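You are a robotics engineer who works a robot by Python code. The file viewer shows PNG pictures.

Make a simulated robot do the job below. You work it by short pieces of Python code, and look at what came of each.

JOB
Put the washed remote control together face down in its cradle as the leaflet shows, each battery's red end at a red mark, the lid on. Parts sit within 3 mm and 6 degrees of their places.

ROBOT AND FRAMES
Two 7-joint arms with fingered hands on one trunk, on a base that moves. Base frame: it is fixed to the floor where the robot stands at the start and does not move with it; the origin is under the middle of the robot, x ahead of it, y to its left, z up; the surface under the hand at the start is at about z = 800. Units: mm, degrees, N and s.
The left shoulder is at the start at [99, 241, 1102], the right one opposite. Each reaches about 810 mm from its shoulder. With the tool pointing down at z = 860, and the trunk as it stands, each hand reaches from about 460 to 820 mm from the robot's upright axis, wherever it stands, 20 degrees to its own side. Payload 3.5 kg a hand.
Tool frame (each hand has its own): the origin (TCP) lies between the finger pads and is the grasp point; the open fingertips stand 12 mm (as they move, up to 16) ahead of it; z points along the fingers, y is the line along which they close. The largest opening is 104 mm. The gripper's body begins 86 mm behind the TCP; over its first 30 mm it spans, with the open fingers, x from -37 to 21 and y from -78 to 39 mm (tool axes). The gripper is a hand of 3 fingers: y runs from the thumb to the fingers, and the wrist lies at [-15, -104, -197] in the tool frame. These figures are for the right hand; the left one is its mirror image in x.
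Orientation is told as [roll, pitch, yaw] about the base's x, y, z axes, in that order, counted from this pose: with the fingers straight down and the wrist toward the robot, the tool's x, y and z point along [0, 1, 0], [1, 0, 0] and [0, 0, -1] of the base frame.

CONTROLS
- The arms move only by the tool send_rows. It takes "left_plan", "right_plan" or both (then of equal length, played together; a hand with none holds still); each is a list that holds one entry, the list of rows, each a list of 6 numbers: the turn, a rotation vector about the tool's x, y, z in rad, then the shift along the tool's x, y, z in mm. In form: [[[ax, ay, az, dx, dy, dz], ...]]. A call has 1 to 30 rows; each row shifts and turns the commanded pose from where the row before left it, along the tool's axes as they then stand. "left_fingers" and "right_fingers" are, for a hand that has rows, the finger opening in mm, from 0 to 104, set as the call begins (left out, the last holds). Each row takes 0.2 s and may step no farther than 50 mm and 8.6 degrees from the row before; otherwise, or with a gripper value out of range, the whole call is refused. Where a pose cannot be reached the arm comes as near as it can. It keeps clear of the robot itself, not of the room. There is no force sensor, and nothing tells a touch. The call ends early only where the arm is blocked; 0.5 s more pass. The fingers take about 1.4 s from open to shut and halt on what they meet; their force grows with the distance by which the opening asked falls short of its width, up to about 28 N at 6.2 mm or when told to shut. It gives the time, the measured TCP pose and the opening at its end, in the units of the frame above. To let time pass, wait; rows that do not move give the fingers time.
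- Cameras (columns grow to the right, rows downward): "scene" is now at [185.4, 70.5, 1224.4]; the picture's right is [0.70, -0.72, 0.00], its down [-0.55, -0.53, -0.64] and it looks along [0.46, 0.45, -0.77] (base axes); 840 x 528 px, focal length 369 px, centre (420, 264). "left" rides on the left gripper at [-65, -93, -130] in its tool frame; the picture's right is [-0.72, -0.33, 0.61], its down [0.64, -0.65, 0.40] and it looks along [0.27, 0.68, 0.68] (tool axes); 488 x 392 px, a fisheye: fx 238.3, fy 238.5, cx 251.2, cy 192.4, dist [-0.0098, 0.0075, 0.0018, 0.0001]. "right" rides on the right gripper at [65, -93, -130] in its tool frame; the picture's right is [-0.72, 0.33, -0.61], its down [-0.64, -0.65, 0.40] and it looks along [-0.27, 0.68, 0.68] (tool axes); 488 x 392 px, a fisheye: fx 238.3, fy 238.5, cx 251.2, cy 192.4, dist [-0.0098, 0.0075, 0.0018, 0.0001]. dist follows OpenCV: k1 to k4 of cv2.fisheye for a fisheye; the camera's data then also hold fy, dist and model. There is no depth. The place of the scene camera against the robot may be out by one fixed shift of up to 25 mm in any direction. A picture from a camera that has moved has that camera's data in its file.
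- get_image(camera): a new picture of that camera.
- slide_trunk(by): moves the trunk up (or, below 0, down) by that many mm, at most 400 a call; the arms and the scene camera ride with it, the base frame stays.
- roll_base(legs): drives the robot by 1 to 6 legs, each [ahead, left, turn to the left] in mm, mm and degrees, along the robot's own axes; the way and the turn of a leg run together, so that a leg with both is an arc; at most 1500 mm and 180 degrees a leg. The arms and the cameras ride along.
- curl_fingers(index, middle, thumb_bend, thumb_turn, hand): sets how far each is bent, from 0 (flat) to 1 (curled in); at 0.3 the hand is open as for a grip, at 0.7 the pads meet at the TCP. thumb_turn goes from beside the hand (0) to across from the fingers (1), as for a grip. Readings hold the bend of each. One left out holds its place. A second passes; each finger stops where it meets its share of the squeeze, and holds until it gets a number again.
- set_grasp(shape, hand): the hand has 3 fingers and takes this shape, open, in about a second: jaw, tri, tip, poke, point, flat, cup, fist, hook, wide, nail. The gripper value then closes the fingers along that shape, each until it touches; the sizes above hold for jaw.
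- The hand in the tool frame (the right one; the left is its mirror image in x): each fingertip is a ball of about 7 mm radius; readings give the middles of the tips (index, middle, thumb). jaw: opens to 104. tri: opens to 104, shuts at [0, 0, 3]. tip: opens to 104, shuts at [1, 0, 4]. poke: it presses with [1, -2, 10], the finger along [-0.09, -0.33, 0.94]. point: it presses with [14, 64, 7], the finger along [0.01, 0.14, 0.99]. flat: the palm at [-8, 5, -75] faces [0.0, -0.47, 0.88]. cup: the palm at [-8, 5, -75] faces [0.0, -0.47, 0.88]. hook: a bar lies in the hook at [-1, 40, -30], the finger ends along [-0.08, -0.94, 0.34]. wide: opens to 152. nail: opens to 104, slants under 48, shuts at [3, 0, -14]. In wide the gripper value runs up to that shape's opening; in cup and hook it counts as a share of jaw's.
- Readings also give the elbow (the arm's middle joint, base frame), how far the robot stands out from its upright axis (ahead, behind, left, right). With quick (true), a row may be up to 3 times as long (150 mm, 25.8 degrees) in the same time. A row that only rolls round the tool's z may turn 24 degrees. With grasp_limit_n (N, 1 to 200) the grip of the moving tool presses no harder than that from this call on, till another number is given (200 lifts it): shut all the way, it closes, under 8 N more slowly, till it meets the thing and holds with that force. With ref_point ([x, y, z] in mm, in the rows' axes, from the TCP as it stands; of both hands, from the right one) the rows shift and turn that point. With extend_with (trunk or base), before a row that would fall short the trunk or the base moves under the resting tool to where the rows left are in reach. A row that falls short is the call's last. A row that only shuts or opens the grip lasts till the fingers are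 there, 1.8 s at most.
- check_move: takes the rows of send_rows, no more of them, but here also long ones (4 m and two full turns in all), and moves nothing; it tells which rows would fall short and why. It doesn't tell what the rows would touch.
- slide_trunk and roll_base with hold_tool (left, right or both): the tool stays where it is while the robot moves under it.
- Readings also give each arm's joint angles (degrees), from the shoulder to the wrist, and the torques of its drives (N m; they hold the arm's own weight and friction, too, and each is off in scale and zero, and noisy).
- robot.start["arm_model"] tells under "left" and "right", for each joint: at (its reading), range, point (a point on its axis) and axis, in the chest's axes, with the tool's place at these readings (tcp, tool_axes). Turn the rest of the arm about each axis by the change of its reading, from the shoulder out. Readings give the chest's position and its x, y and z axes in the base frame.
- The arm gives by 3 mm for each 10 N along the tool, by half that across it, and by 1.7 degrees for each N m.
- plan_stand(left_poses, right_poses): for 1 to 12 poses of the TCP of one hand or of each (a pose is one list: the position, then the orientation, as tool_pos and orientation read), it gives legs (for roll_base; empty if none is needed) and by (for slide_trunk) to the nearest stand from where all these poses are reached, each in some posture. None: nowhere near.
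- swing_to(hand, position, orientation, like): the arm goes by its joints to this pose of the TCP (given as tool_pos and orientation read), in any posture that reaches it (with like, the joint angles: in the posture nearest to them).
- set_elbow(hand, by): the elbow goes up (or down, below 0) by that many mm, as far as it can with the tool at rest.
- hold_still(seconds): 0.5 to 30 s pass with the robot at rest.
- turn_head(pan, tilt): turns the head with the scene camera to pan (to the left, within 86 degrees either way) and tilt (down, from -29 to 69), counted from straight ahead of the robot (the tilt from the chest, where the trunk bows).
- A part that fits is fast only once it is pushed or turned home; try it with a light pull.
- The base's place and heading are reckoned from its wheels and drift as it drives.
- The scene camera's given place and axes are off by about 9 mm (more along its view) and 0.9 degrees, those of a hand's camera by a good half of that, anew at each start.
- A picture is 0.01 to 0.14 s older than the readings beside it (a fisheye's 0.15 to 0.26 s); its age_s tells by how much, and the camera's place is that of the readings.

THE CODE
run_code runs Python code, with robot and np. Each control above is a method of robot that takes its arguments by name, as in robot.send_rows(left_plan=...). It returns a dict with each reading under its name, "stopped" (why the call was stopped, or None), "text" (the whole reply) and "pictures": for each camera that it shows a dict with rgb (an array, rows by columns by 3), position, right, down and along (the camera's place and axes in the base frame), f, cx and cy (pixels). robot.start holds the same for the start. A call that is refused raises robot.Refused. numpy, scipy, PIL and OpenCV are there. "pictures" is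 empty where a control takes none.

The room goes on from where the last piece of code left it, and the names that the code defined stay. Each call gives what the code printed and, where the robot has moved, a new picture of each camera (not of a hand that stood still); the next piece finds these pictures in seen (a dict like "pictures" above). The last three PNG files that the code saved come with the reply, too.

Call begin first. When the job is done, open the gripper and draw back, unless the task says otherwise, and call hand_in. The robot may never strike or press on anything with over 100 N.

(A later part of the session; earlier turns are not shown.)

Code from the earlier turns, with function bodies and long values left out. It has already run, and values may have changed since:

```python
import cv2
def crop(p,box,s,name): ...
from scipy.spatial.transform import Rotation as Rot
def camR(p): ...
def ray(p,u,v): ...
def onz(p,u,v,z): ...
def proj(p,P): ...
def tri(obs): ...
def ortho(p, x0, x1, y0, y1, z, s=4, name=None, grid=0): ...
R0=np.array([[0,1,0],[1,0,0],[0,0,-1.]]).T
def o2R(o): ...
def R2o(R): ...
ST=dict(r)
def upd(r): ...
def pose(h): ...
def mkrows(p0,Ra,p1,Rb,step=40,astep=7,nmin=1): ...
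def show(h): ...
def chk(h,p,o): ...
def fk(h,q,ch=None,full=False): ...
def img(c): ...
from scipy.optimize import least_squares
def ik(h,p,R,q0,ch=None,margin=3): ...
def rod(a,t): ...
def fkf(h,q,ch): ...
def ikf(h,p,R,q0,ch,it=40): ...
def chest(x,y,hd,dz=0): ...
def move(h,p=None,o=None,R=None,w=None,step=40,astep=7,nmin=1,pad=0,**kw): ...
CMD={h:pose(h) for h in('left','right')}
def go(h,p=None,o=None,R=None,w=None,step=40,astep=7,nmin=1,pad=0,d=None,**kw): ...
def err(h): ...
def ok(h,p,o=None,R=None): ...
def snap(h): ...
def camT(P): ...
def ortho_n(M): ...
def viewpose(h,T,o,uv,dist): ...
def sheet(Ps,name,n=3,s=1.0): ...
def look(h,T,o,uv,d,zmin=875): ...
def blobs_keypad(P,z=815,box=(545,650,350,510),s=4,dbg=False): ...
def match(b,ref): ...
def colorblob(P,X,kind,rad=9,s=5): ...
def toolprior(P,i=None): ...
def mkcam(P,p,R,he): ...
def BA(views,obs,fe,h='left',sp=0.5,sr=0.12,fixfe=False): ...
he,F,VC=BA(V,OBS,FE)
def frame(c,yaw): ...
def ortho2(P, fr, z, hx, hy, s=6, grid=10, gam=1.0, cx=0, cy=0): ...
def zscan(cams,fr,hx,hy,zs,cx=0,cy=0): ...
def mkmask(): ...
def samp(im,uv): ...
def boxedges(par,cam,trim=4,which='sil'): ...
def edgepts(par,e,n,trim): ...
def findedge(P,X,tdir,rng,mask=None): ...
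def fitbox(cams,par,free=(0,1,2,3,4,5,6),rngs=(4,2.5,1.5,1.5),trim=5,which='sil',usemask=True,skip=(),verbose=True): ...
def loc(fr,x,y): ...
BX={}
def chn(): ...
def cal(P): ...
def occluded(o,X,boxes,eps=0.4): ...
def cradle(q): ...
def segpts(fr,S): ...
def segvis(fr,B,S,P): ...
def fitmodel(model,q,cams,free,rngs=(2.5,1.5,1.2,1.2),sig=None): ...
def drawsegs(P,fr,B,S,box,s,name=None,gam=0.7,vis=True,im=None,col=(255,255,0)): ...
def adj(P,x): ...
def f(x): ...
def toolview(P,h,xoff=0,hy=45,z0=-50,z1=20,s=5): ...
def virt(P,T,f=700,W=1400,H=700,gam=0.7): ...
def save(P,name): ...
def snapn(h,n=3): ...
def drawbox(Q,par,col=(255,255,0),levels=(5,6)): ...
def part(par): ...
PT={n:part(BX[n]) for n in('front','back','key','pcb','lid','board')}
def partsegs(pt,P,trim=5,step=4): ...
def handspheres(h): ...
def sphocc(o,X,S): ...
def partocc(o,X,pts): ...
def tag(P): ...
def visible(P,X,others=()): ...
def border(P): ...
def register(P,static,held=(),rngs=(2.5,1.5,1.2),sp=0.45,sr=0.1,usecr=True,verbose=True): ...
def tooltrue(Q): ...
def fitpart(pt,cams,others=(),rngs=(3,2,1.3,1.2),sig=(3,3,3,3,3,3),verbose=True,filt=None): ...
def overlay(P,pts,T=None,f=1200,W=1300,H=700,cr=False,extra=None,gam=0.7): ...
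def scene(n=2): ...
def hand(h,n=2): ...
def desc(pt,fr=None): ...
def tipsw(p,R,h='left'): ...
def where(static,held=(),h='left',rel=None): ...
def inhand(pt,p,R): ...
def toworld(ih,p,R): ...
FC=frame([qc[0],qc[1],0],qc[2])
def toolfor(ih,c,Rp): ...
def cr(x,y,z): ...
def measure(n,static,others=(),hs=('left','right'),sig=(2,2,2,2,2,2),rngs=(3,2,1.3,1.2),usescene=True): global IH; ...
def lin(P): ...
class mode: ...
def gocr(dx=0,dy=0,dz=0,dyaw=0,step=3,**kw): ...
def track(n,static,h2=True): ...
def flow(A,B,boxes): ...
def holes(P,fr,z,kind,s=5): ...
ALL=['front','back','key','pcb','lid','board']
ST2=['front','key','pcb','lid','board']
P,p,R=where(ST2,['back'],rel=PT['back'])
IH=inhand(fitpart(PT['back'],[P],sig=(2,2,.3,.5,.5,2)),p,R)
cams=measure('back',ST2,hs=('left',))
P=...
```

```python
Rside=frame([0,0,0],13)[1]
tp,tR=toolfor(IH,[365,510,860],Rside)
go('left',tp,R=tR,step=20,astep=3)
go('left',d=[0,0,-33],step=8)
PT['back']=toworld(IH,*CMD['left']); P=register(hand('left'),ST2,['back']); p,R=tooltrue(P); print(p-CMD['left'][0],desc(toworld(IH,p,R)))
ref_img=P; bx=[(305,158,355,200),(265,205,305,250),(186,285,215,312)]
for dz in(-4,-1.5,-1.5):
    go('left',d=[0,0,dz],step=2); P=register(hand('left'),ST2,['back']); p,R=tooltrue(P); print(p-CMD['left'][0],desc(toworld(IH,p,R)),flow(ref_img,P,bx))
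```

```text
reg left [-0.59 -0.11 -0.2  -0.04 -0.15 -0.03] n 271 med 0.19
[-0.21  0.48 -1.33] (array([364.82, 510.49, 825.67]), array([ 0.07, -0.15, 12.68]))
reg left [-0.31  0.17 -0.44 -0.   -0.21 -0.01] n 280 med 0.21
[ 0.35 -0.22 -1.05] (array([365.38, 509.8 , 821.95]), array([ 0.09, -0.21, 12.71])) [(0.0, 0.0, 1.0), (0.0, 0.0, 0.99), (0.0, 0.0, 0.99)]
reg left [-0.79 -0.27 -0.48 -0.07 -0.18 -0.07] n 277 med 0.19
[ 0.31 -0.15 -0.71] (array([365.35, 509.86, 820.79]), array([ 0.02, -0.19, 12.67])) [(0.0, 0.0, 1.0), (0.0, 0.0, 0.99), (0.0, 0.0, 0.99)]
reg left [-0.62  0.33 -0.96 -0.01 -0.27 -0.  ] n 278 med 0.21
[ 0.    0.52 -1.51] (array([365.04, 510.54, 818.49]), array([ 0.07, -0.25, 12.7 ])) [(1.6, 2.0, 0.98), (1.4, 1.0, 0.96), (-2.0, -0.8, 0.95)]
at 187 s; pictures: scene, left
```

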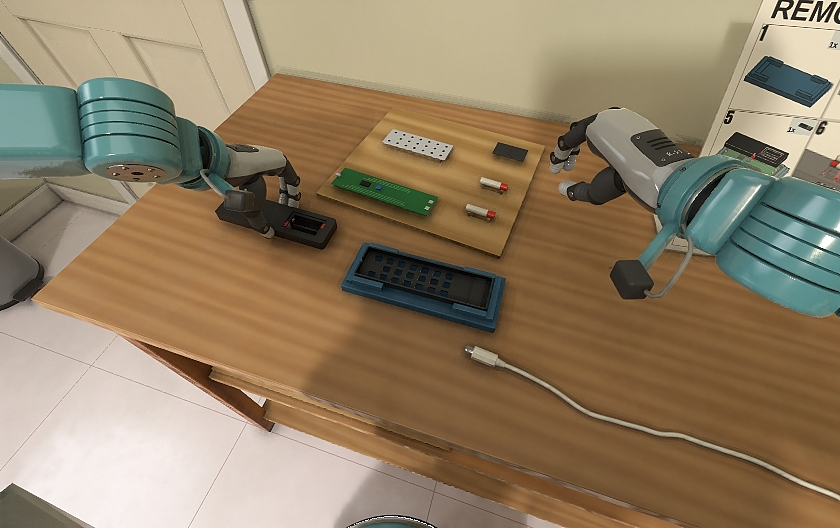

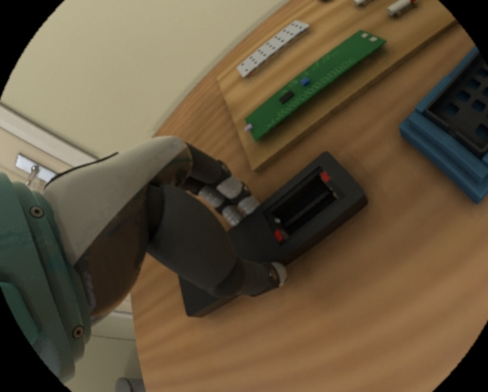

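```python
go('left',d=[0,0,-0.5]); go('left',w=60); go('left',d=[0,0,20],step=5); go('left',d=[0,0,50],step=20)
go('left',[400,560,900],[0,5,13]); 
PT['back']=dict(PT['back'],c=np.array([365.2,510.3,819.]),R=frame([0,0,0],12.7)[1])
cams=[register(hand('left'),ST2,['back']),register(scene(),ST2,['back'],rngs=(4,2,1.2),sp=2,sr=0.3)]
PT['back']=fitpart(PT['back'],cams); print(desc(PT['back']))
pk=PT['key']; gp=pk['c']+pk['R']@[0,-1.5,0]
go('left',[gp[0],gp[1],880],[0,0,6.1],w=48,step=30); go('left',[gp[0],gp[1],838],step=15)
P,p,R=where(ALL,rel=PT['key'])
Sx=register(scene(),ALL,rngs=(4,2,1.2),sp=2,sr=0.3)
PT['key']=fitpart(PT['key'],[P,Sx],sig=(2,2,.3,.3,.3,2)); print(desc(PT['key']))
```

```text
reg left [-0.84 -0.3   0.56  0.07  0.05 -0.18] n 294 med 0.12
reg scene [-1.69  0.28 -1.17 -0.26 -0.27  0.04] n 513 med 0.19
fit [-0.72  0.73 -1.92 -0.04 -0.31 -0.05] n [99, 108] med 0.09
(array([364.33, 510.86, 817.08]), array([-0.04, -0.31, 12.65]))
reg left [ 0.28 -0.23  0.55  0.02  0.08 -0.11] n 167 med 0.11
true-cmd [-0.18 -0.33 -1.06] true [614.32 420.12 836.94] [0.13 0.19 5.96]
tips rel [[30.5, -8.2, 12.5], [30.4, 9.2, 13.5], [-31.5, -1.9, 14.6]] w 47.2
reg scene [-1.55  0.29 -1.29 -0.25 -0.26  0.03] n 588 med 0.13
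fit [ 0.06 -0.08 -0.33 -0.12  0.41  0.  ] n [54, 72] med 0.1
(array([614.41, 421.86, 819.36]), array([-0.12,  0.41,  6.06]))
at 195 s; pictures: scene, left
```

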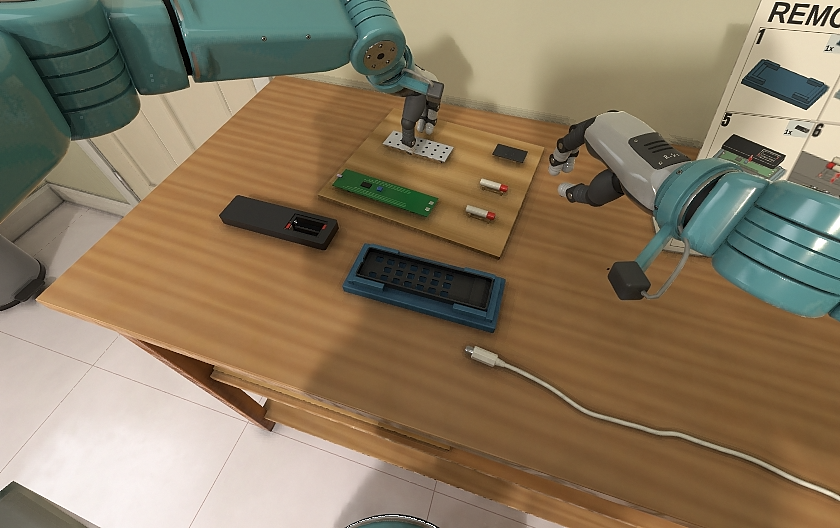

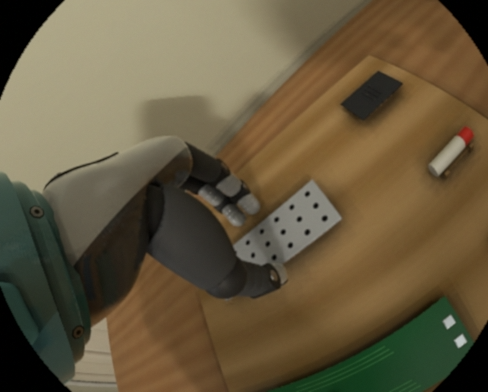

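```python
DOT=np.array([(x,16*j,0) for j in range(-3,4) for x in(-13,0,13) if not(j==3 and x==0)],float)
def patch(P,pt,xy,rad,s=6,z=0):
    g=np.arange(-rad*s,rad*s+1)/s; X,Y=np.meshgrid(g+xy[0],g+xy[1],indexing='ij'); W=np.stack([X,Y,0*X+z],-1)@pt['R'].T+pt['c']
    uv=proj(P,W).astype(np.float32); return cv2.remap(np.ascontiguousarray(P['rgb']),uv[...,0],uv[...,1],cv2.INTER_CUBIC).astype(np.float32),X,Y
def finddots(P,pt):
    out=[]; vis=visible(P,DOT@pt['R'].T+pt['c'])
    for k,d in enumerate(DOT):
        if not vis[k]: continue
        xy=d[:2].copy(); good=True
        for it in range(3):
            a,X,Y=patch(P,pt,xy,5 if it==0 else 4); a=cv2.GaussianBlur(a.mean(2),(0,0),2); bg=np.percentile(a,75); dk=(bg-a)/bg
            if dk.max()<0.2 or bg<40: good=False;break
            w=np.clip(dk-0.4*dk.max(),0,None); xy=np.array([(w*X).sum(),(w*Y).sum()])/w.sum()
        if good and w[0].sum()+w[-1].sum()+w[:,0].sum()+w[:,-1].sum()==0: out.append((k,proj(P,pt['R']@[*xy,0]+pt['c'])))
    return out
def fitdots(pt,cams,verbose=True):
    x=np.zeros(6)
    def mv(x):
        q=dict(pt); q['c']=pt['c']+pt['R']@x[:3]; q['R']=pt['R']@Rot.from_rotvec(np.radians(x[3:])).as_matrix(); return q
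    for it in range(2):
        M=[(P,finddots(P,mv(x))) for P in cams]; M=[(P,DOT[[k for k,_ in m]],np.array([u for _,u in m])) for P,m in M if m]
        f=lambda x: np.concatenate([(proj(P,X@mv(x)['R'].T+mv(x)['c'])-u).ravel()/0.12 for P,X,u in M]+[x/3])
        s=least_squares(f,x,loss='soft_l1'); x=s.x
    if verbose: print('dots',x,[len(m[1]) for m in M],'med',np.round(np.median(np.abs(s.fun[:-6]))*0.12,2))
    return mv(x)
PT['key']=fitdots(PT['key'],[P,Sx]); print(desc(PT['key']))
pk=PT['key']; gp=pk['c']+pk['R']@[0.3,-0.8,0]
off=p-CMD['left'][0]
go('left',[gp[0]-off[0],gp[1]-off[1],828],[0,-1.1,6.2],step=5); 
P,p,R=where(ALL,rel=PT['key'])
off=p-CMD['left'][0]
go('left',[gp[0]-off[0]*0.6,gp[1]-off[1]*0.6,822.3-off[2]],step=3)
P,p,R=where(ALL,rel=PT['key'])
```

```text
dots [ 0.45  0.15 -0.49  0.04 -0.59 -0.02] [14, 14] med 0.05
(array([614.83, 422.06, 818.87]), array([-0.08, -0.18,  6.04]))
reg left [-0.02 -0.38  0.38 -0.03  0.12 -0.1 ] n 164 med 0.12
true-cmd [-0.63 -0.29 -1.22] true [614.76 421.33 826.78] [ 0.05 -0.91  6.01]
tips rel [[30.6, -7.0, 3.7], [30.5, 10.4, 4.6], [-31.4, -0.9, 4.8]] w 47.2
reg left [ 0.05 -0.13  0.14 -0.03  0.07 -0.08] n 158 med 0.11
true-cmd [-0.77 -0.18 -0.59] true [614.82 421.29 822.93] [ 0.05 -0.91  6.01]
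tips rel [[30.7, -7.1, -0.2], [30.6, 10.3, 0.8], [-31.3, -0.9, 1.0]] w 47.2
at 198 s; pictures: scene, left
```

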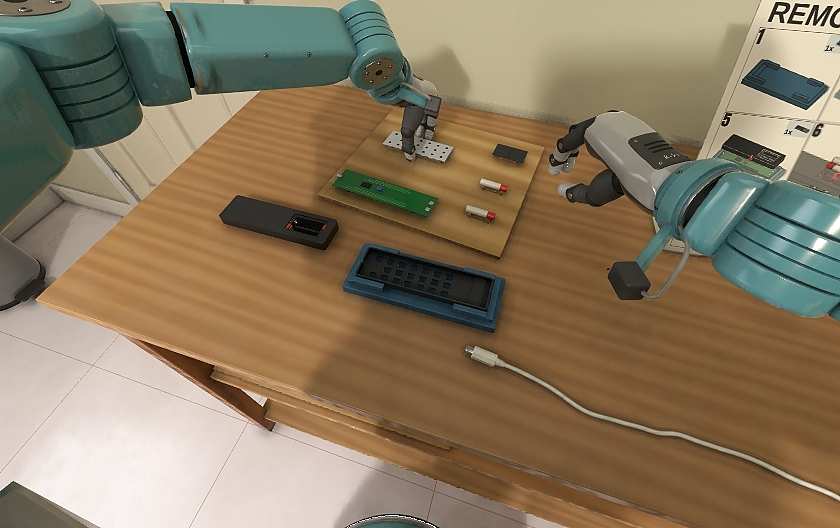

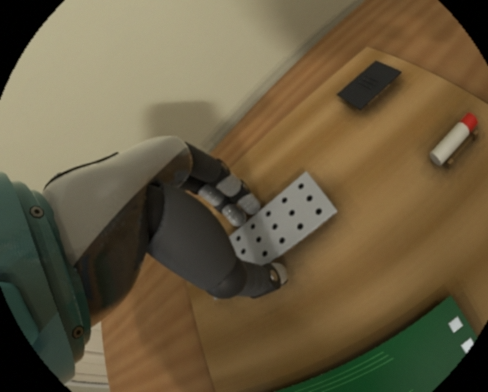

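```python
go('left',d=[0.2,0,-1.0]); go('left',w=0,grasp_limit_n=4); print(ST['left_width'],ST['left_fingertips'])
ST3=['front','back','pcb','lid','board']
def keytrack(hs=('left',),sc=False):
    global IH
    PT['key']=toworld(IH,*CMD['left'])
    cams=[register(hand(h),ST3,['key'],verbose=False) for h in hs]; p,R=tooltrue(cams[0])
    if sc: cams.append(register(scene(),ST3,['key'],rngs=(4,2,1.2),sp=2,sr=0.3,verbose=False))
    PT['key']=fitdots(toworld(IH,p,R),cams); IH=inhand(PT['key'],p,R)
    print('t',ST['time'],'off',p-CMD['left'][0],'key',desc(PT['key'],FC),'ih',IH['c'],Rot.from_matrix(R0@IH['R']).as_euler('xyz',degrees=True),'w',ST['left_width'])
    return cams
IH=inhand(PT['key'],p+[0.2,0,-1.0],R)
cams=keytrack()
go('left',d=[0,0,3.5],step=2); cams=keytrack()
upd(robot.hold_still(seconds=5)); cams=keytrack()
save(overlay(cams[0],[PT['key']],f=1500),'a.png')
```

```text
39.7 [[-6.2, 25.7, 3.8], [11.2, 25.9, 3.5], [0.6, -28.0, 2.9]]
dots [-0.45  0.07  0.27  0.06 -0.84  0.  ] [12] med 0.03
t 199.9 off [-0.98 -0.41 -0.66] key (array([262.27,  92.72, 819.07]), array([-0.02, -0.97, -6.92])) ih [ 0.85 -0.61  2.78] [-0.07 -0.11  0.03] w 37.8
dots [-0.14 -0.01 -0.41  1.77  0.01 -0.12] [12] med 0.02
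t 201.3 off [-0.94 -0.37 -0.86] key (array([262.19,  92.76, 821.97]), array([ 1.75, -1.01, -7.06])) ih [ 0.84 -0.75  3.19] [ 1.7  -0.1  -0.09] w 38.1
dots [ 0.21 -0.2   0.05  0.11  0.28  0.53] [12] med 0.04
t 206.8 off [-0.97 -0.37 -0.97] key (array([262.34,  92.53, 821.9 ]), array([ 1.85, -0.74, -6.51])) ih [ 0.64 -0.54  3.14] [1.81 0.16 0.45] w 38.1
at 207 s; pictures: scene, left, a.png
```

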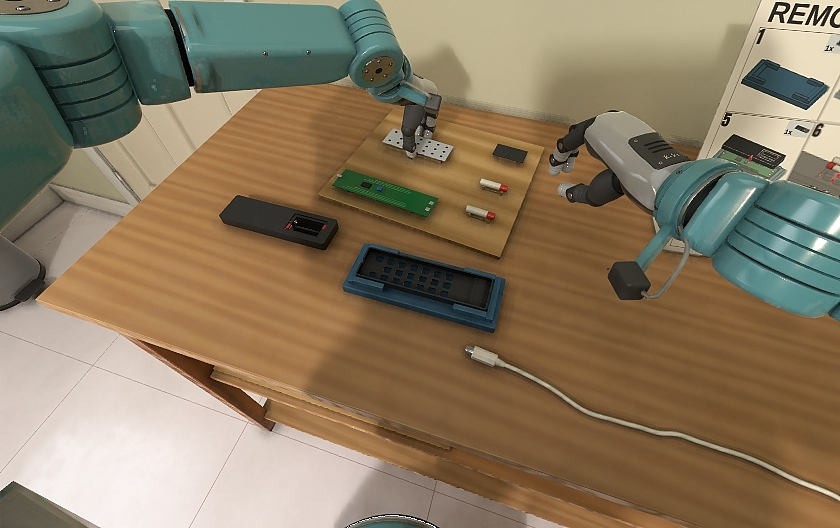

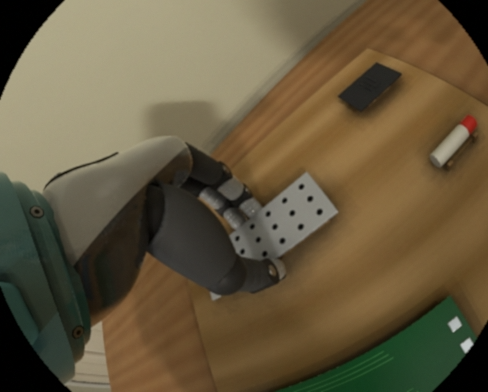

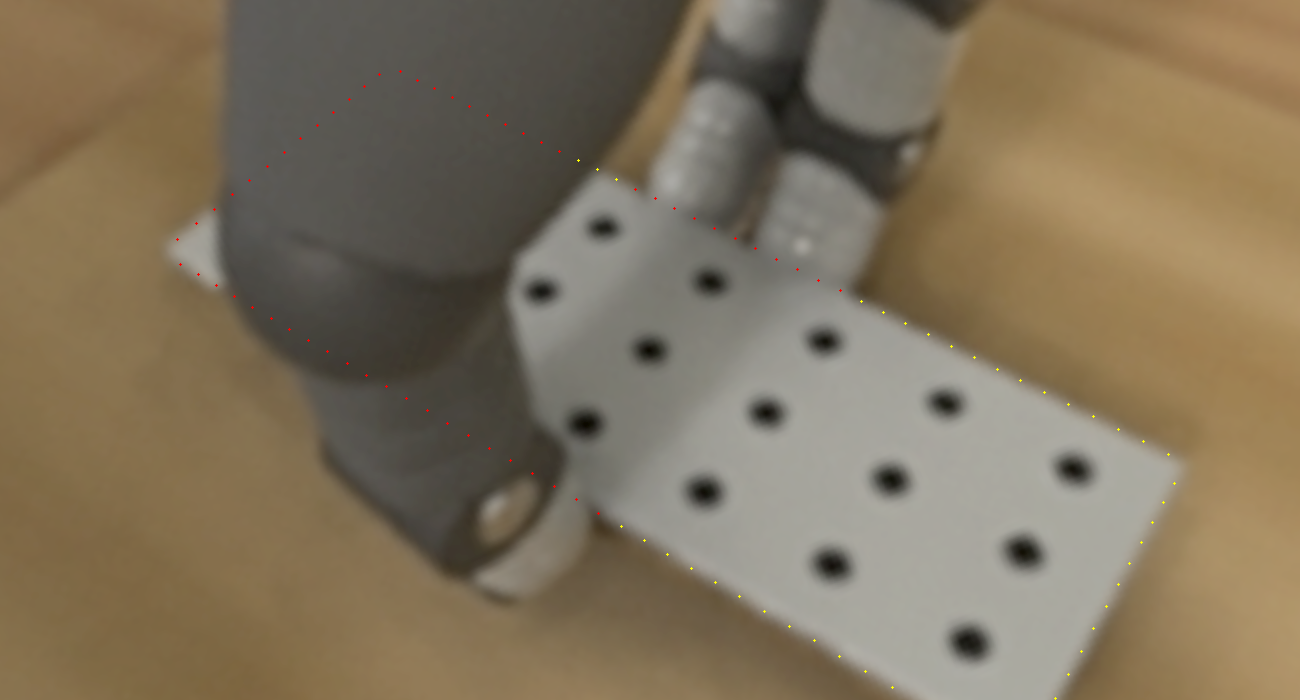

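```python
go('left',d=[0,0,12],step=4); go('left',d=[0,0,40],step=12)
if ok('right',[485,190,875],[0,-20,58]): go('right',[485,190,875],[0,-20,58],step=20,astep=4); show('right')
tp,tR=toolfor(IH,cr(-0.2,18.5,872),FC[1])
if ok('left',tp,R=tR):
    go('left',tp,R=tR,step=20,astep=3); go('left',d=[0,0,-25],step=8); show('left')
    cams=keytrack(('left','right'))
    sheet([overlay(P,[PT['key'],PT['front']],f=f,W=900,H=700,gam=0.6) for P,f in zip(cams,(900,1300))],'a.png',n=2)
```

```text
right t 210.4 pos [485.2, 189.6, 875.1] ori [-0.1, -20.0, 58.0] w 9.8 q [97.3, 33.0, -98.1, 109.7, -140.9, 35.3, -127.0]
left t 214.9 pos [375.7, 290.0, 849.4] ori [-1.6, 0.0, 12.3] w 38.1 q [102.3, 42.1, -102.1, 136.0, 43.9, -87.2, 102.7]
dots [-0.57 -0.28  1.07  0.02  0.28 -0.19] [12, 20] med 0.06
t 215.9 off [ 0.25  0.02 -0.67] key (array([ -0.53,  18.19, 847.41]), array([ 0.19,  0.56, -0.55])) ih [ 0.31 -1.1   2.07] [1.82 0.45 0.27] w 38.1
at 216 s; pictures: scene, right, left, a.png
```

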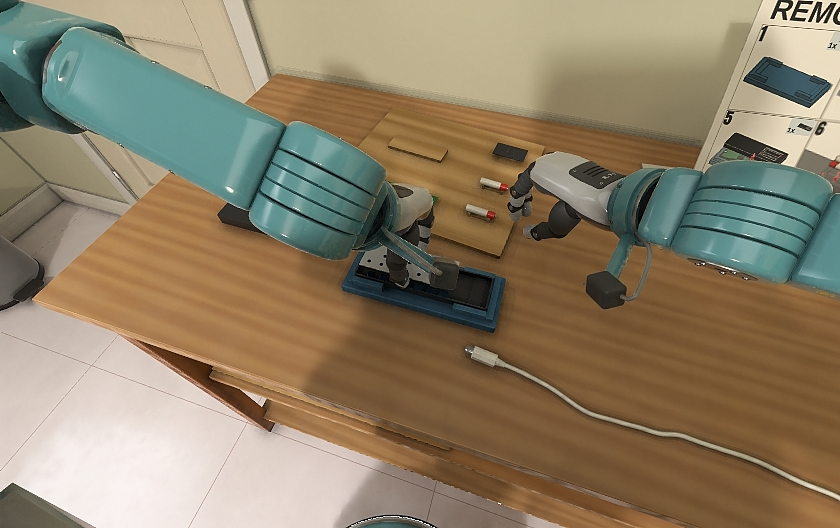

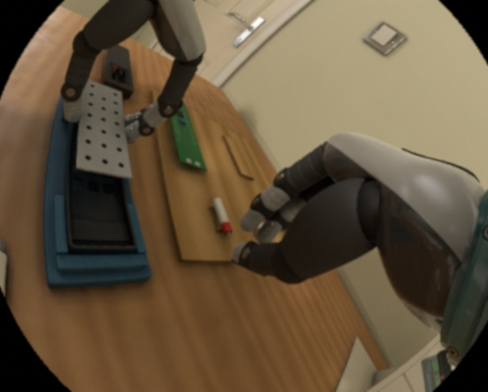

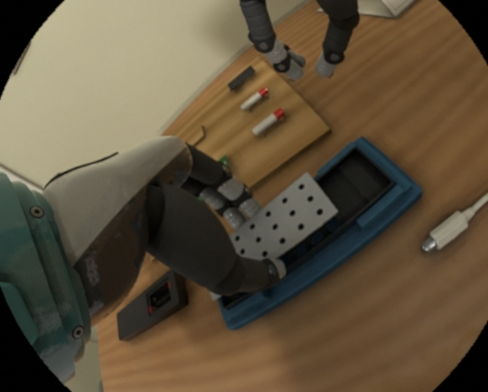

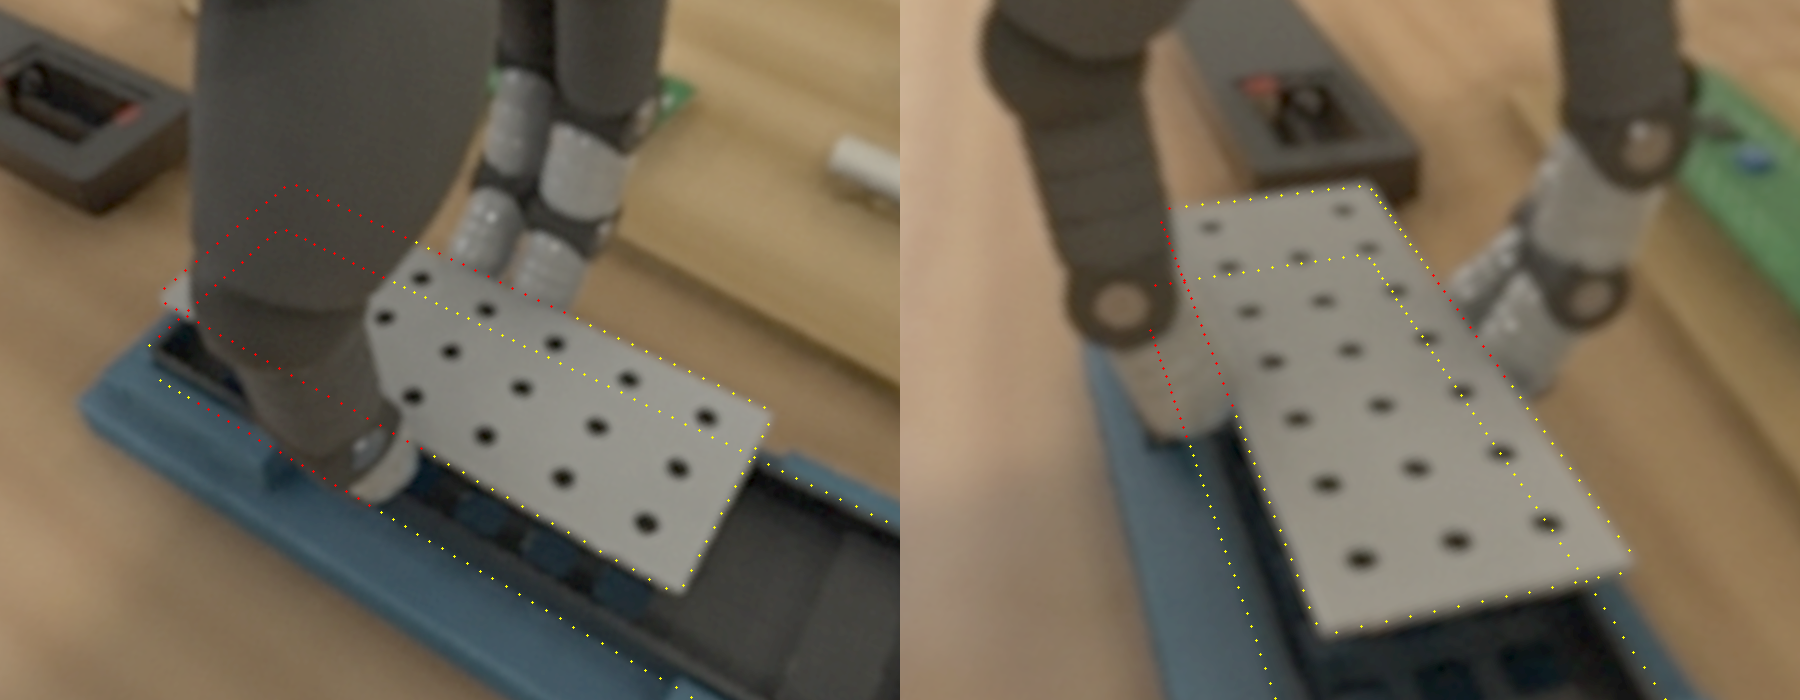

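```python
def servo(n,target_c,target_R,gain=1.0,step=3,rot=True):
    pt=PT[n]; p0,Rc=CMD['left']
    dR=Rot.from_rotvec(gain*Rot.from_matrix(target_R@pt['R'].T).as_rotvec()).as_matrix() if rot else np.eye(3)
    d=np.array(target_c)-pt['c']; d[:2]*=gain
    lever=Rc@IH['c']
    go('left',p0+d+lever-dR@lever,R=dR@Rc,step=step)
servo('key',cr(-0.2,18.5,838),FC[1]); cams=keytrack(('left','right'))
servo('key',cr(-0.2,18.5,835.5),FC[1],gain=0.7); cams=keytrack(('left','right'))
sheet([overlay(P,[PT['key']],f=f,W=900,H=700,gam=0.6) for P,f in zip(cams,(1100,1500))],'a.png',n=2)
```

```text
dots [-0.05  0.02  0.23  0.11  0.1   0.01] [12, 20] med 0.1
t 218.0 off [ 0.03  0.49 -0.2 ] key (array([ -0.35,  19.03, 838.7 ]), array([-0.03, -0.04, -0.05])) ih [ 0.33 -1.15  1.84] [1.93 0.55 0.29] w 38.1
dots [-0.25 -0.08  0.33  0.07  0.13  0.03] [12, 20] med 0.09
t 219.7 off [-0.08  0.89 -0.11] key (array([ -0.51,  18.99, 835.92]), array([0.04, 0.04, 0.01])) ih [ 0.23 -1.39  1.51] [2.   0.69 0.32] w 38.1
at 220 s; pictures: scene, left, a.png
```

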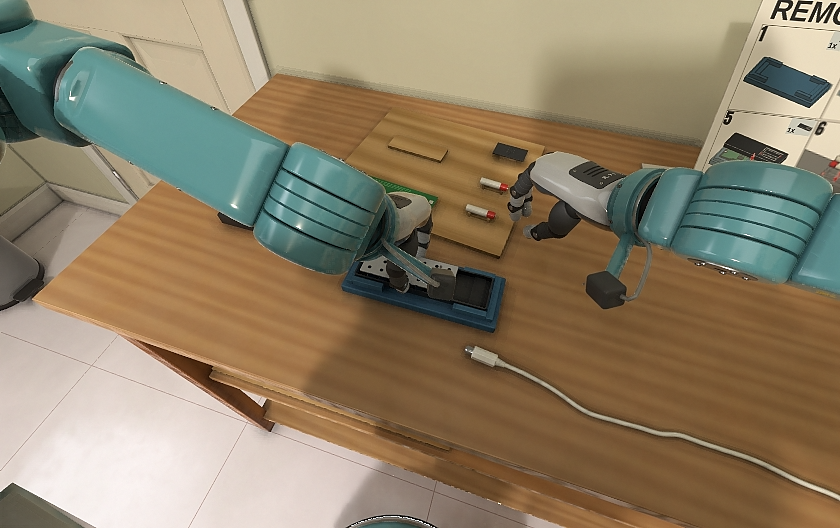

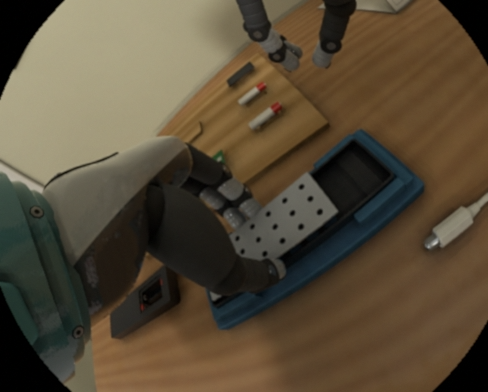

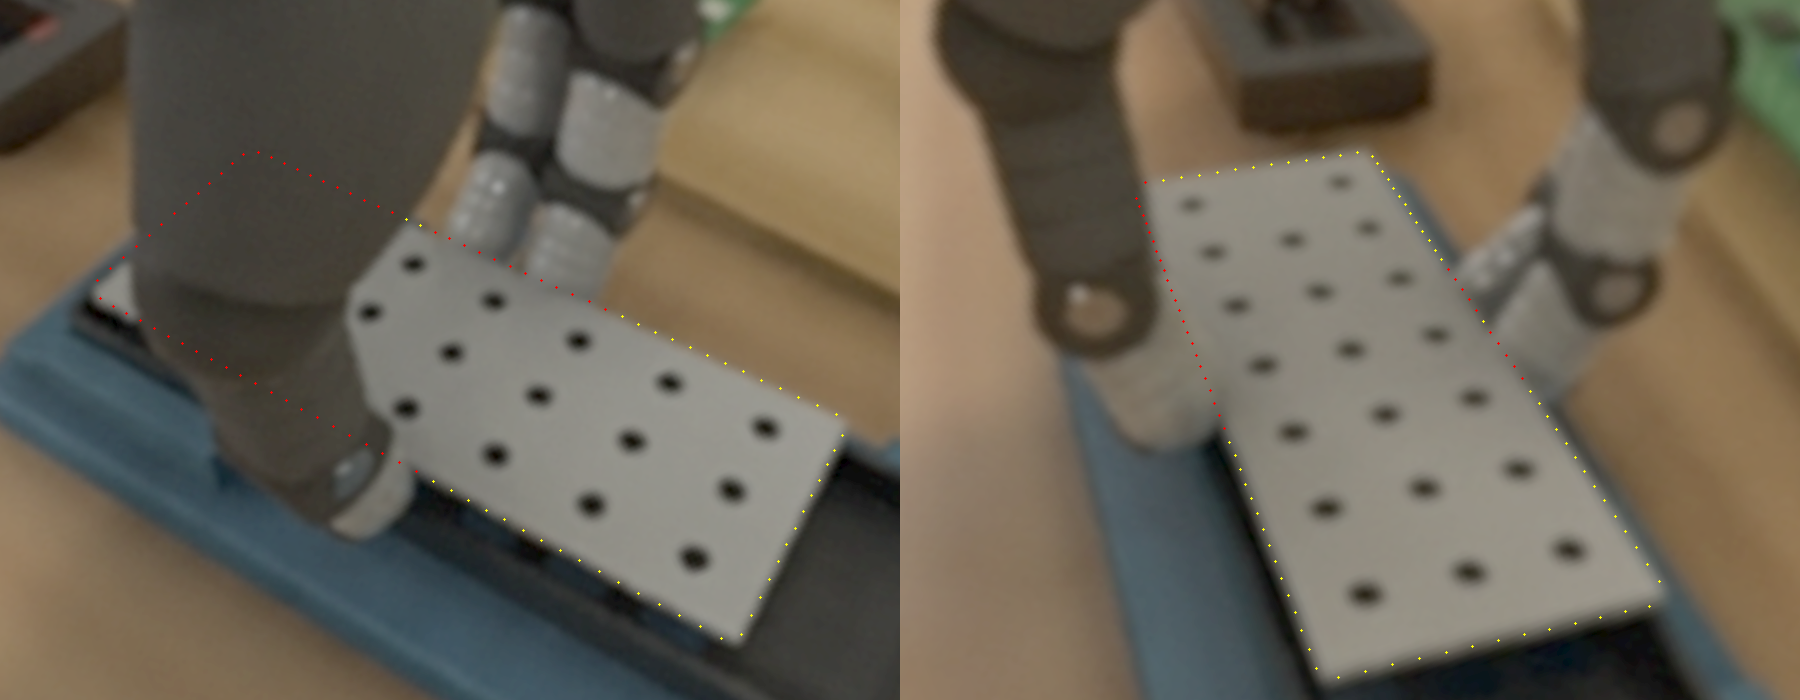

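```python
gocr(0.25,-0.45,-0.9); cams=keytrack(('left','right'))
e=FC[1].T@(PT['key']['c']-cr(-0.2,18.5,0))
if np.hypot(e[0],e[1])>0.4:
    gocr(-e[0]*0.8,-e[1]*0.8,0); cams=keytrack(('left','right'))
go('left',w=54); upd(robot.hold_still(seconds=0.5))
go('left',d=[0,0,15],step=5)
PT['key']=dict(PT['key'],c=cr(-0.2,18.5,821.2),R=FC[1].copy())
cams=[register(hand(h),ST3,['key']) for h in('left','right')]
sheet([overlay(P,[PT['key']],f=f,W=900,H=700,gam=0.6) for P,f in zip(cams,(1100,1500))],'a.png',n=2)
```

```text
dots [ 0.03  0.04 -0.21  0.16  0.03  0.01] [12, 20] med 0.08
t 221.0 off [-0.05  0.57  0.48] key (array([ -0.27,  18.26, 835.39]), array([0.2 , 0.13, 0.02])) ih [ 0.28 -1.37  1.72] [2.16 0.72 0.33] w 37.8
reg left [ 0.06 -0.08  0.53  0.04  0.05 -0.15] n 232 med 0.17
reg right [ 0.43  0.69 -0.33 -0.04  0.18  0.02] n 345 med 0.23
at 225 s; pictures: scene, left, a.png
```

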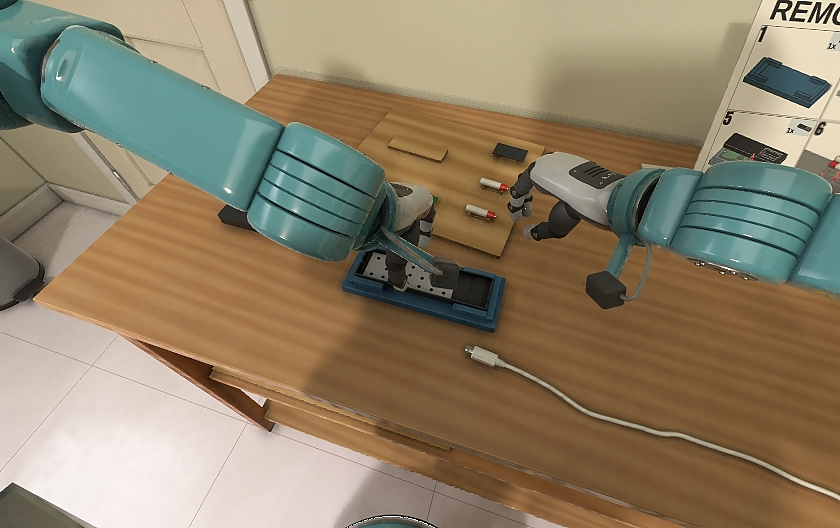

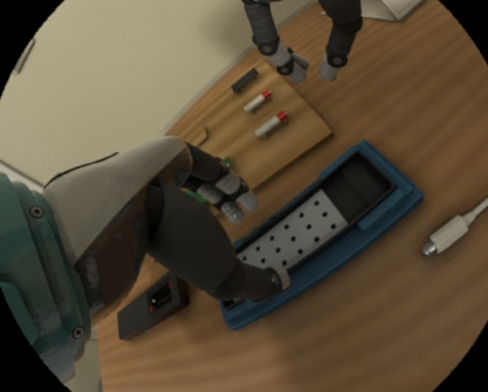

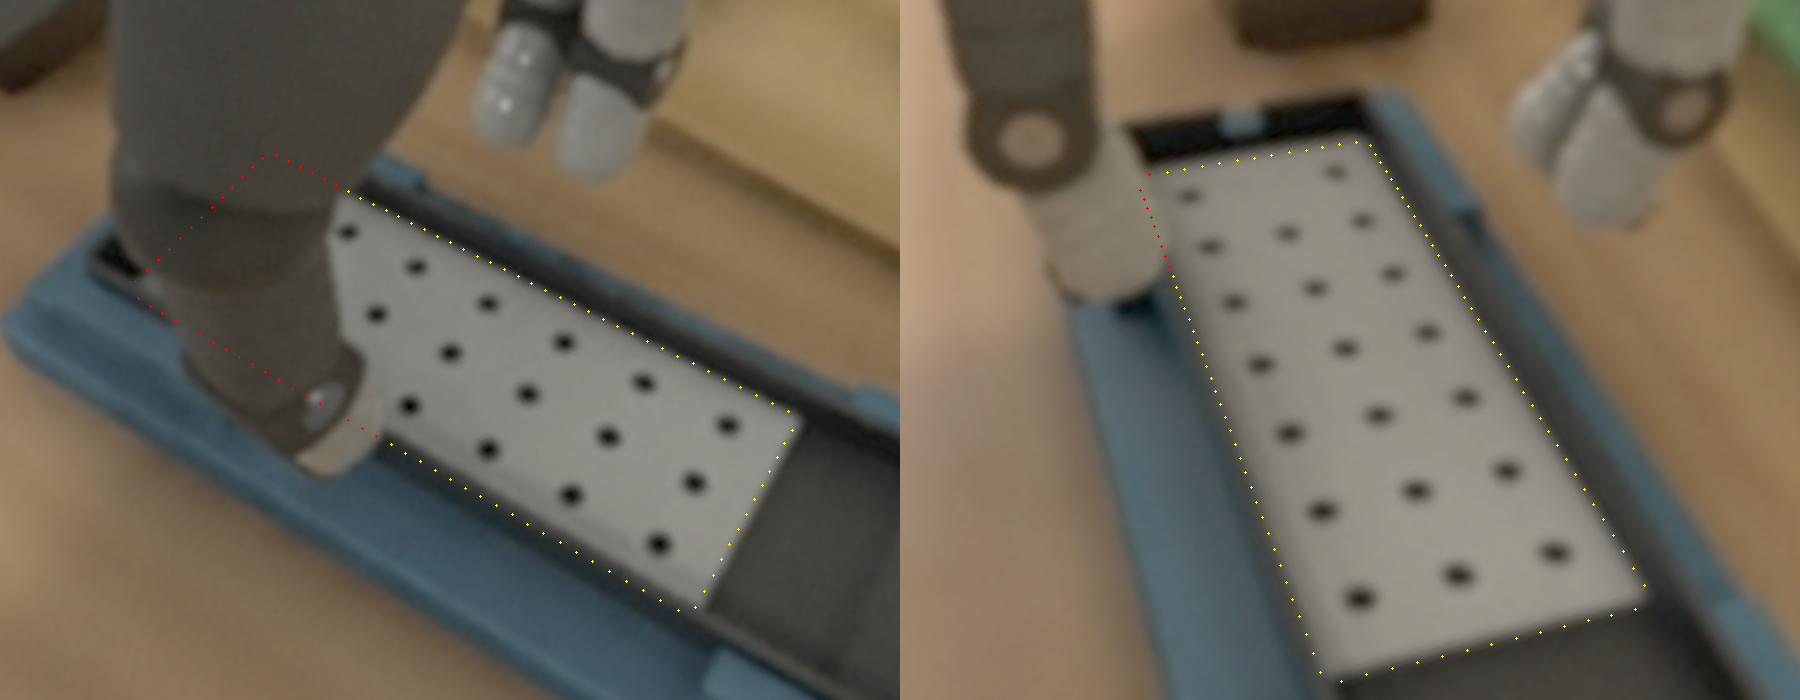

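```python
k1=fitdots(PT['key'],cams); print(desc(k1,FC))
go('left',d=[0,0,35],step=15)
go('left',[350,385,890],[0,10,12],step=20)
cams2=[register(hand(h),ST3,['key']) for h in('left','right')]+[register(scene(),ST3,['key'],rngs=(4,2,1.2),sp=2,sr=0.3)]
k2=fitdots(k1,cams2); print(desc(k2,FC)); PT['key']=k2
sheet([ortho2(P,FC,822,35,100,6,gam=0.55) for P in cams2],'a.png',n=1)
```

```text
dots [-0.95 -0.48  0.91 -0.16  0.05  0.09] [14, 20] med 0.07
(array([ -1.15,  18.02, 822.11]), array([-0.16,  0.05,  0.09]))
reg left [ 0.64  0.19  1.09 -0.12  0.09 -0.02] n 373 med 0.18
reg right [ 0.45  0.65 -0.27 -0.11  0.19  0.05] n 423 med 0.22
reg scene [-1.36  0.44 -1.26 -0.26 -0.24  0.03] n 429 med 0.13
dots [ 0.16  0.55 -0.43  0.15 -0.    0.11] [20, 20, 20] med 0.04
(array([ -1.  ,  18.57, 821.68]), array([-0.02,  0.05,  0.2 ]))
at 228 s; pictures: scene, left, a.png
```

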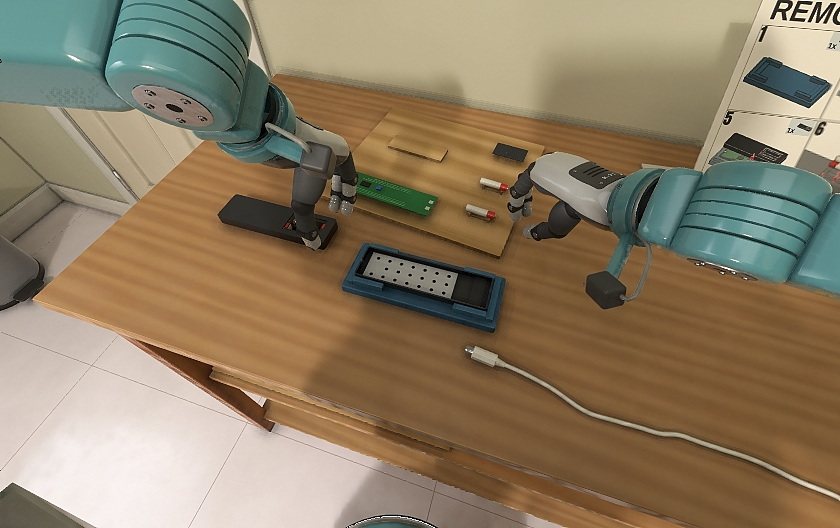

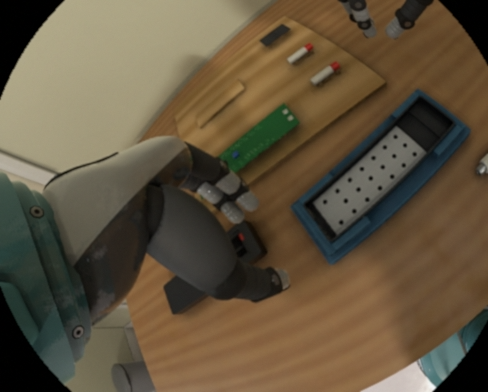

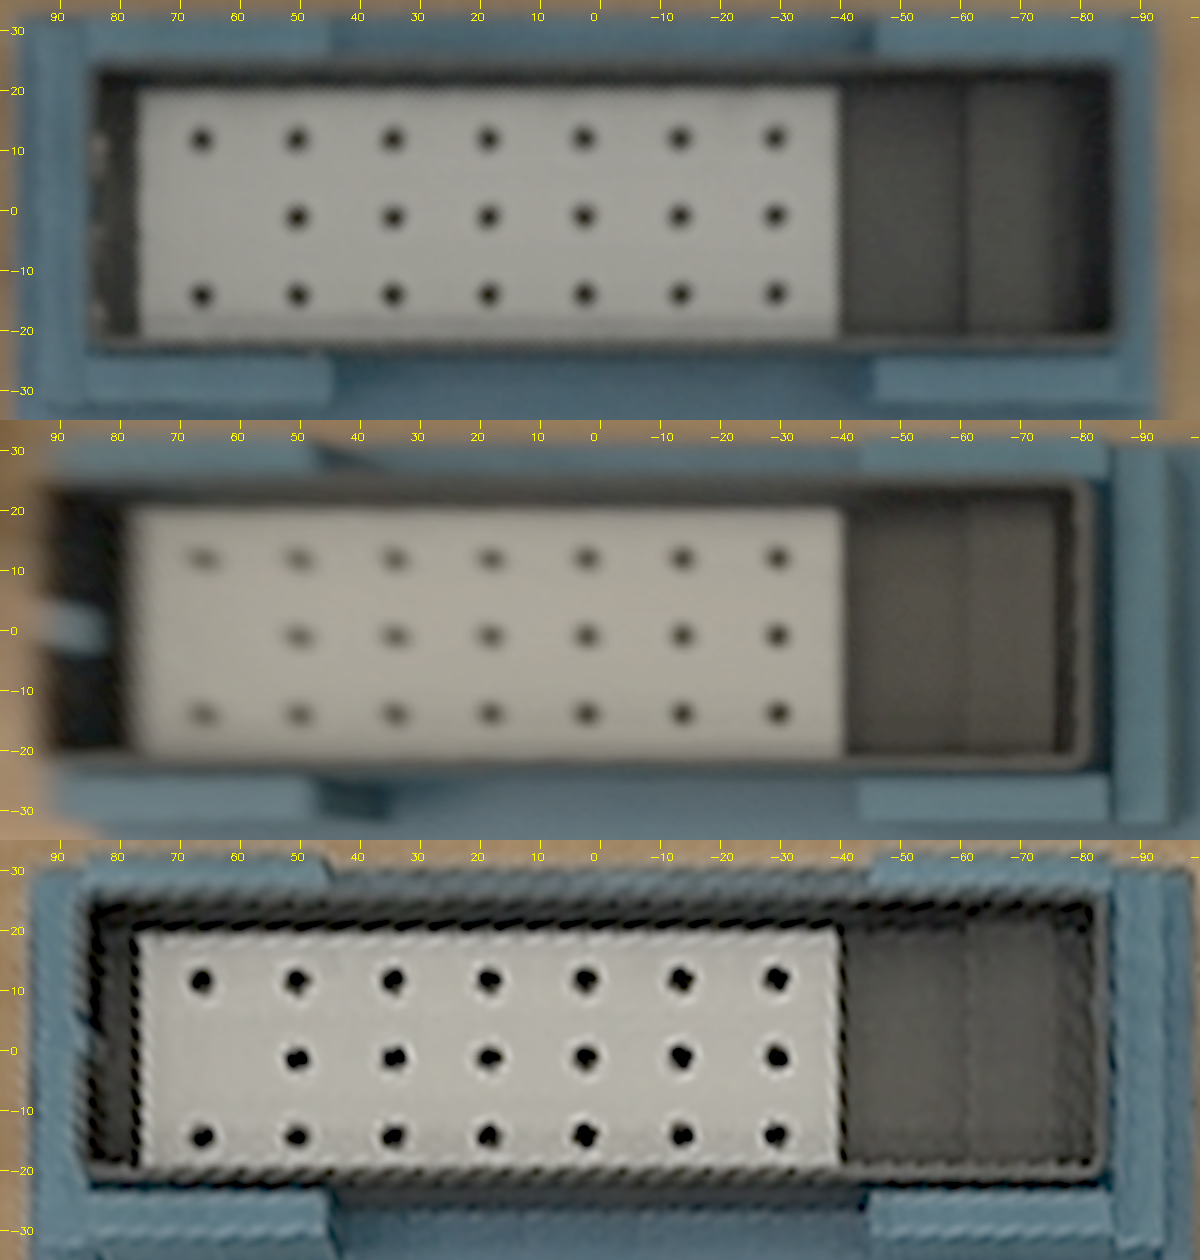

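```python
ST4=['front','back','lid','board']
def approach(n,static,dxy,zrel,w,ori,hover=18):
    pt=PT[n]; gp=pt['c']+pt['R']@[dxy[0],dxy[1],0]
    go('left',[gp[0],gp[1],885],ori,w=w,step=30); go('left',[gp[0],gp[1],gp[2]+zrel+hover],step=15)
    P,p,R=where(static+[n],rel=PT[n]); off=p-CMD['left'][0]
    go('left',[gp[0]-off[0],gp[1]-off[1],gp[2]+zrel+5-off[2]],step=5)
    P,p,R=where(static+[n],rel=PT[n]); off=(off+2*(p-CMD['left'][0]))/3
    go('left',[gp[0]-off[0],gp[1]-off[1],gp[2]+zrel-off[2]],step=3)
    P,p,R=where(static+[n],rel=PT[n]); k=fitpart(PT[n],[P],sig=(2,2,1,.1,.1,2)); print('tcp rel part',k['R'].T@(p-k['c']))
    return P,p,R,k
P,p,R,k=approach('pcb',ST4,(0.5,-0.8),3.0,49,[0,-1.1,6.25])
save(overlay(P,[k],f=1100),'a.png')
```

```text
reg left [-0.24  0.57  0.04  0.06  0.02 -0.2 ] n 239 med 0.17
true-cmd [ 0.08  1.07 -0.21] true [490.94 410.3  838.23] [ 0.04 -1.06  5.82]
tips rel [[33.1, -5.7, 17.5], [32.1, 10.9, 17.7], [-31.2, 0.4, 18.1]] w 48.5
reg left [-0.58  0.28  0.74  0.04  0.05 -0.14] n 235 med 0.22
true-cmd [-0.05  0.45  0.11] true [490.73 408.62 825.76] [ 0.04 -1.07  5.87]
tips rel [[32.7, -7.3, 5.0], [31.7, 9.3, 5.2], [-31.6, -1.3, 5.6]] w 48.5
reg left [-0.64  0.42  0.46  0.03  0.03 -0.15] n 224 med 0.2
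true-cmd [-0.12  0.28  0.29] true [490.74 408.86 820.73] [ 0.04 -1.06  5.87]
tips rel [[32.8, -7.1, -0.0], [31.8, 9.5, 0.2], [-31.5, -1.0, 0.6]] w 48.5
fit [-0.19 -0.09 -0.02  0.02  0.43  0.09] n [56] med 0.1
tcp rel part [ 0.51 -1.06  3.32]
at 234 s; pictures: scene, left, a.png
```

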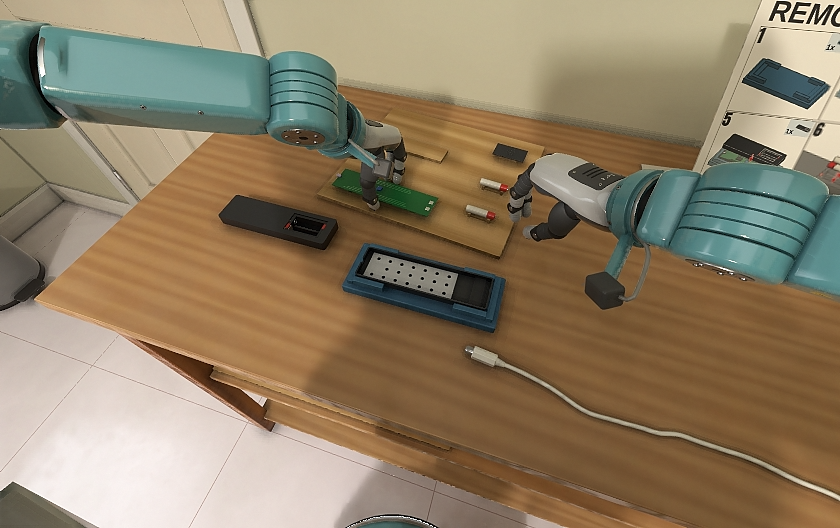

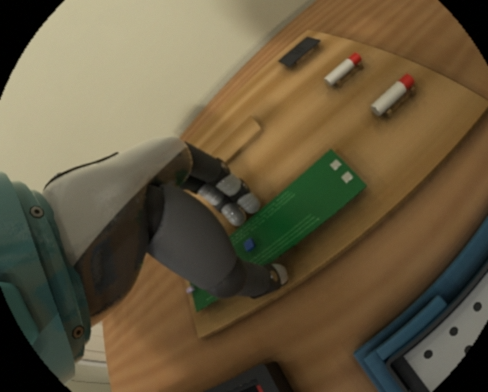

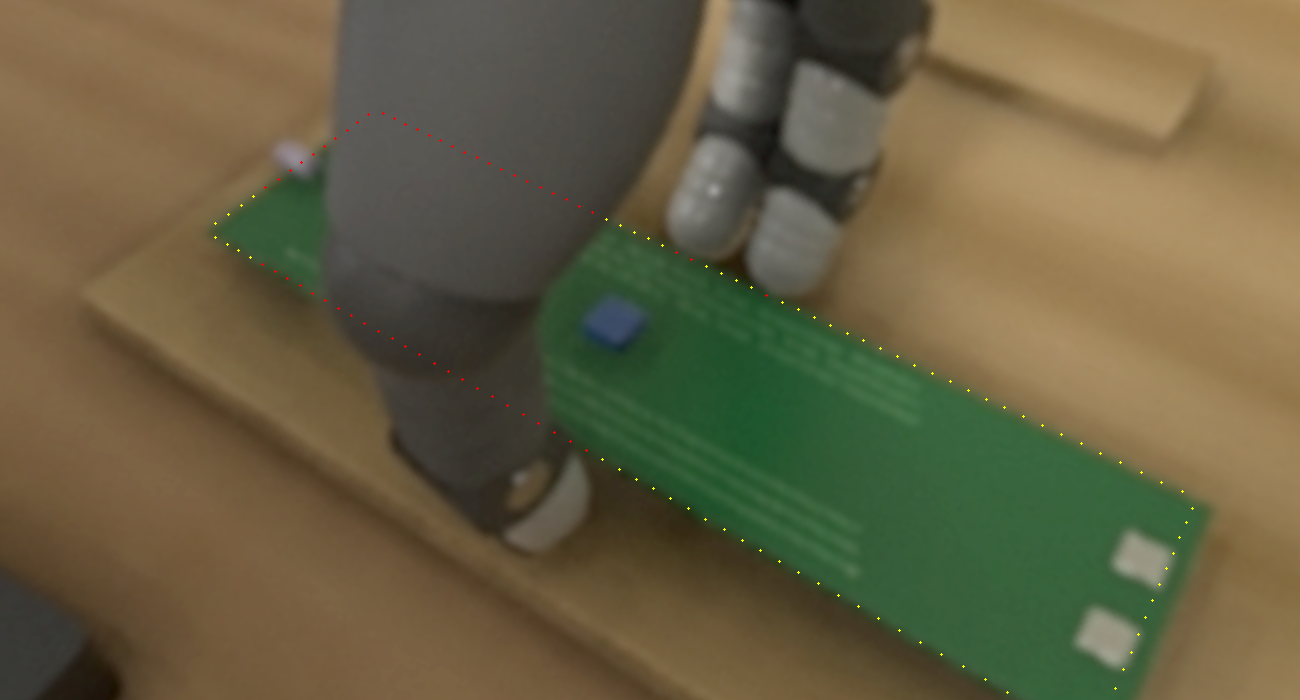

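```python
q=BX['pcb'].copy(); c,Rr=frame([q[0],q[1],0],q[2]); q[:2]=(c+Rr@[0,-1.5,0])[:2]; q[4]=163.8
allc=[VC[i] for i in (1,2,4,5,6,7,8,9,11,12,18,20,21,22,23,24)]
qa=fitbox(allc,q,rngs=(1.5,1.2,1.0))
with mode('chroma'): qb=fitbox(allc,q,rngs=(1.5,1.2,1.0))
for n in('key','front','back'):
    fitbox(allc,BX[n],rngs=(1.5,1.2))
    with mode('chroma'): fitbox(allc,BX[n],rngs=(1.5,1.2))
fp=frame([qa[0],qa[1],0],qa[2])
ims=[ortho2(VC[i],fp,817.5,28,18,12,gam=0.7,cy=cy,grid=5) for cy in(76,-76) for i in (1,6,11,22)]
sheet(ims,'a.png',n=4)
```

```text
[490.49 408.48   6.12  42.43 163.58 817.58 816.46] n 1497 med 0.14
[490.5  408.5    6.12  42.5  163.71 817.23 816.32] n 1519 med 0.12
[614.37 421.95   6.09  42.1  115.62 819.52 818.1 ] n 1214 med 0.07
[614.38 422.06   6.1   44.15 117.54 818.61 817.18] n 950 med 0.14
[679.1  428.86   6.06  47.59 168.3  816.45 806.94] n 1560 med 0.11
[678.94 428.81   6.07  49.16 169.08 816.22 808.37] n 1636 med 0.1
[553.1  415.36   6.13  47.73 169.63 824.8  809.79] n 1399 med 0.11
[553.21 415.37   6.15  47.58 169.44 824.84 809.42] n 1351 med 0.12
at 234 s; pictures: a.png
```

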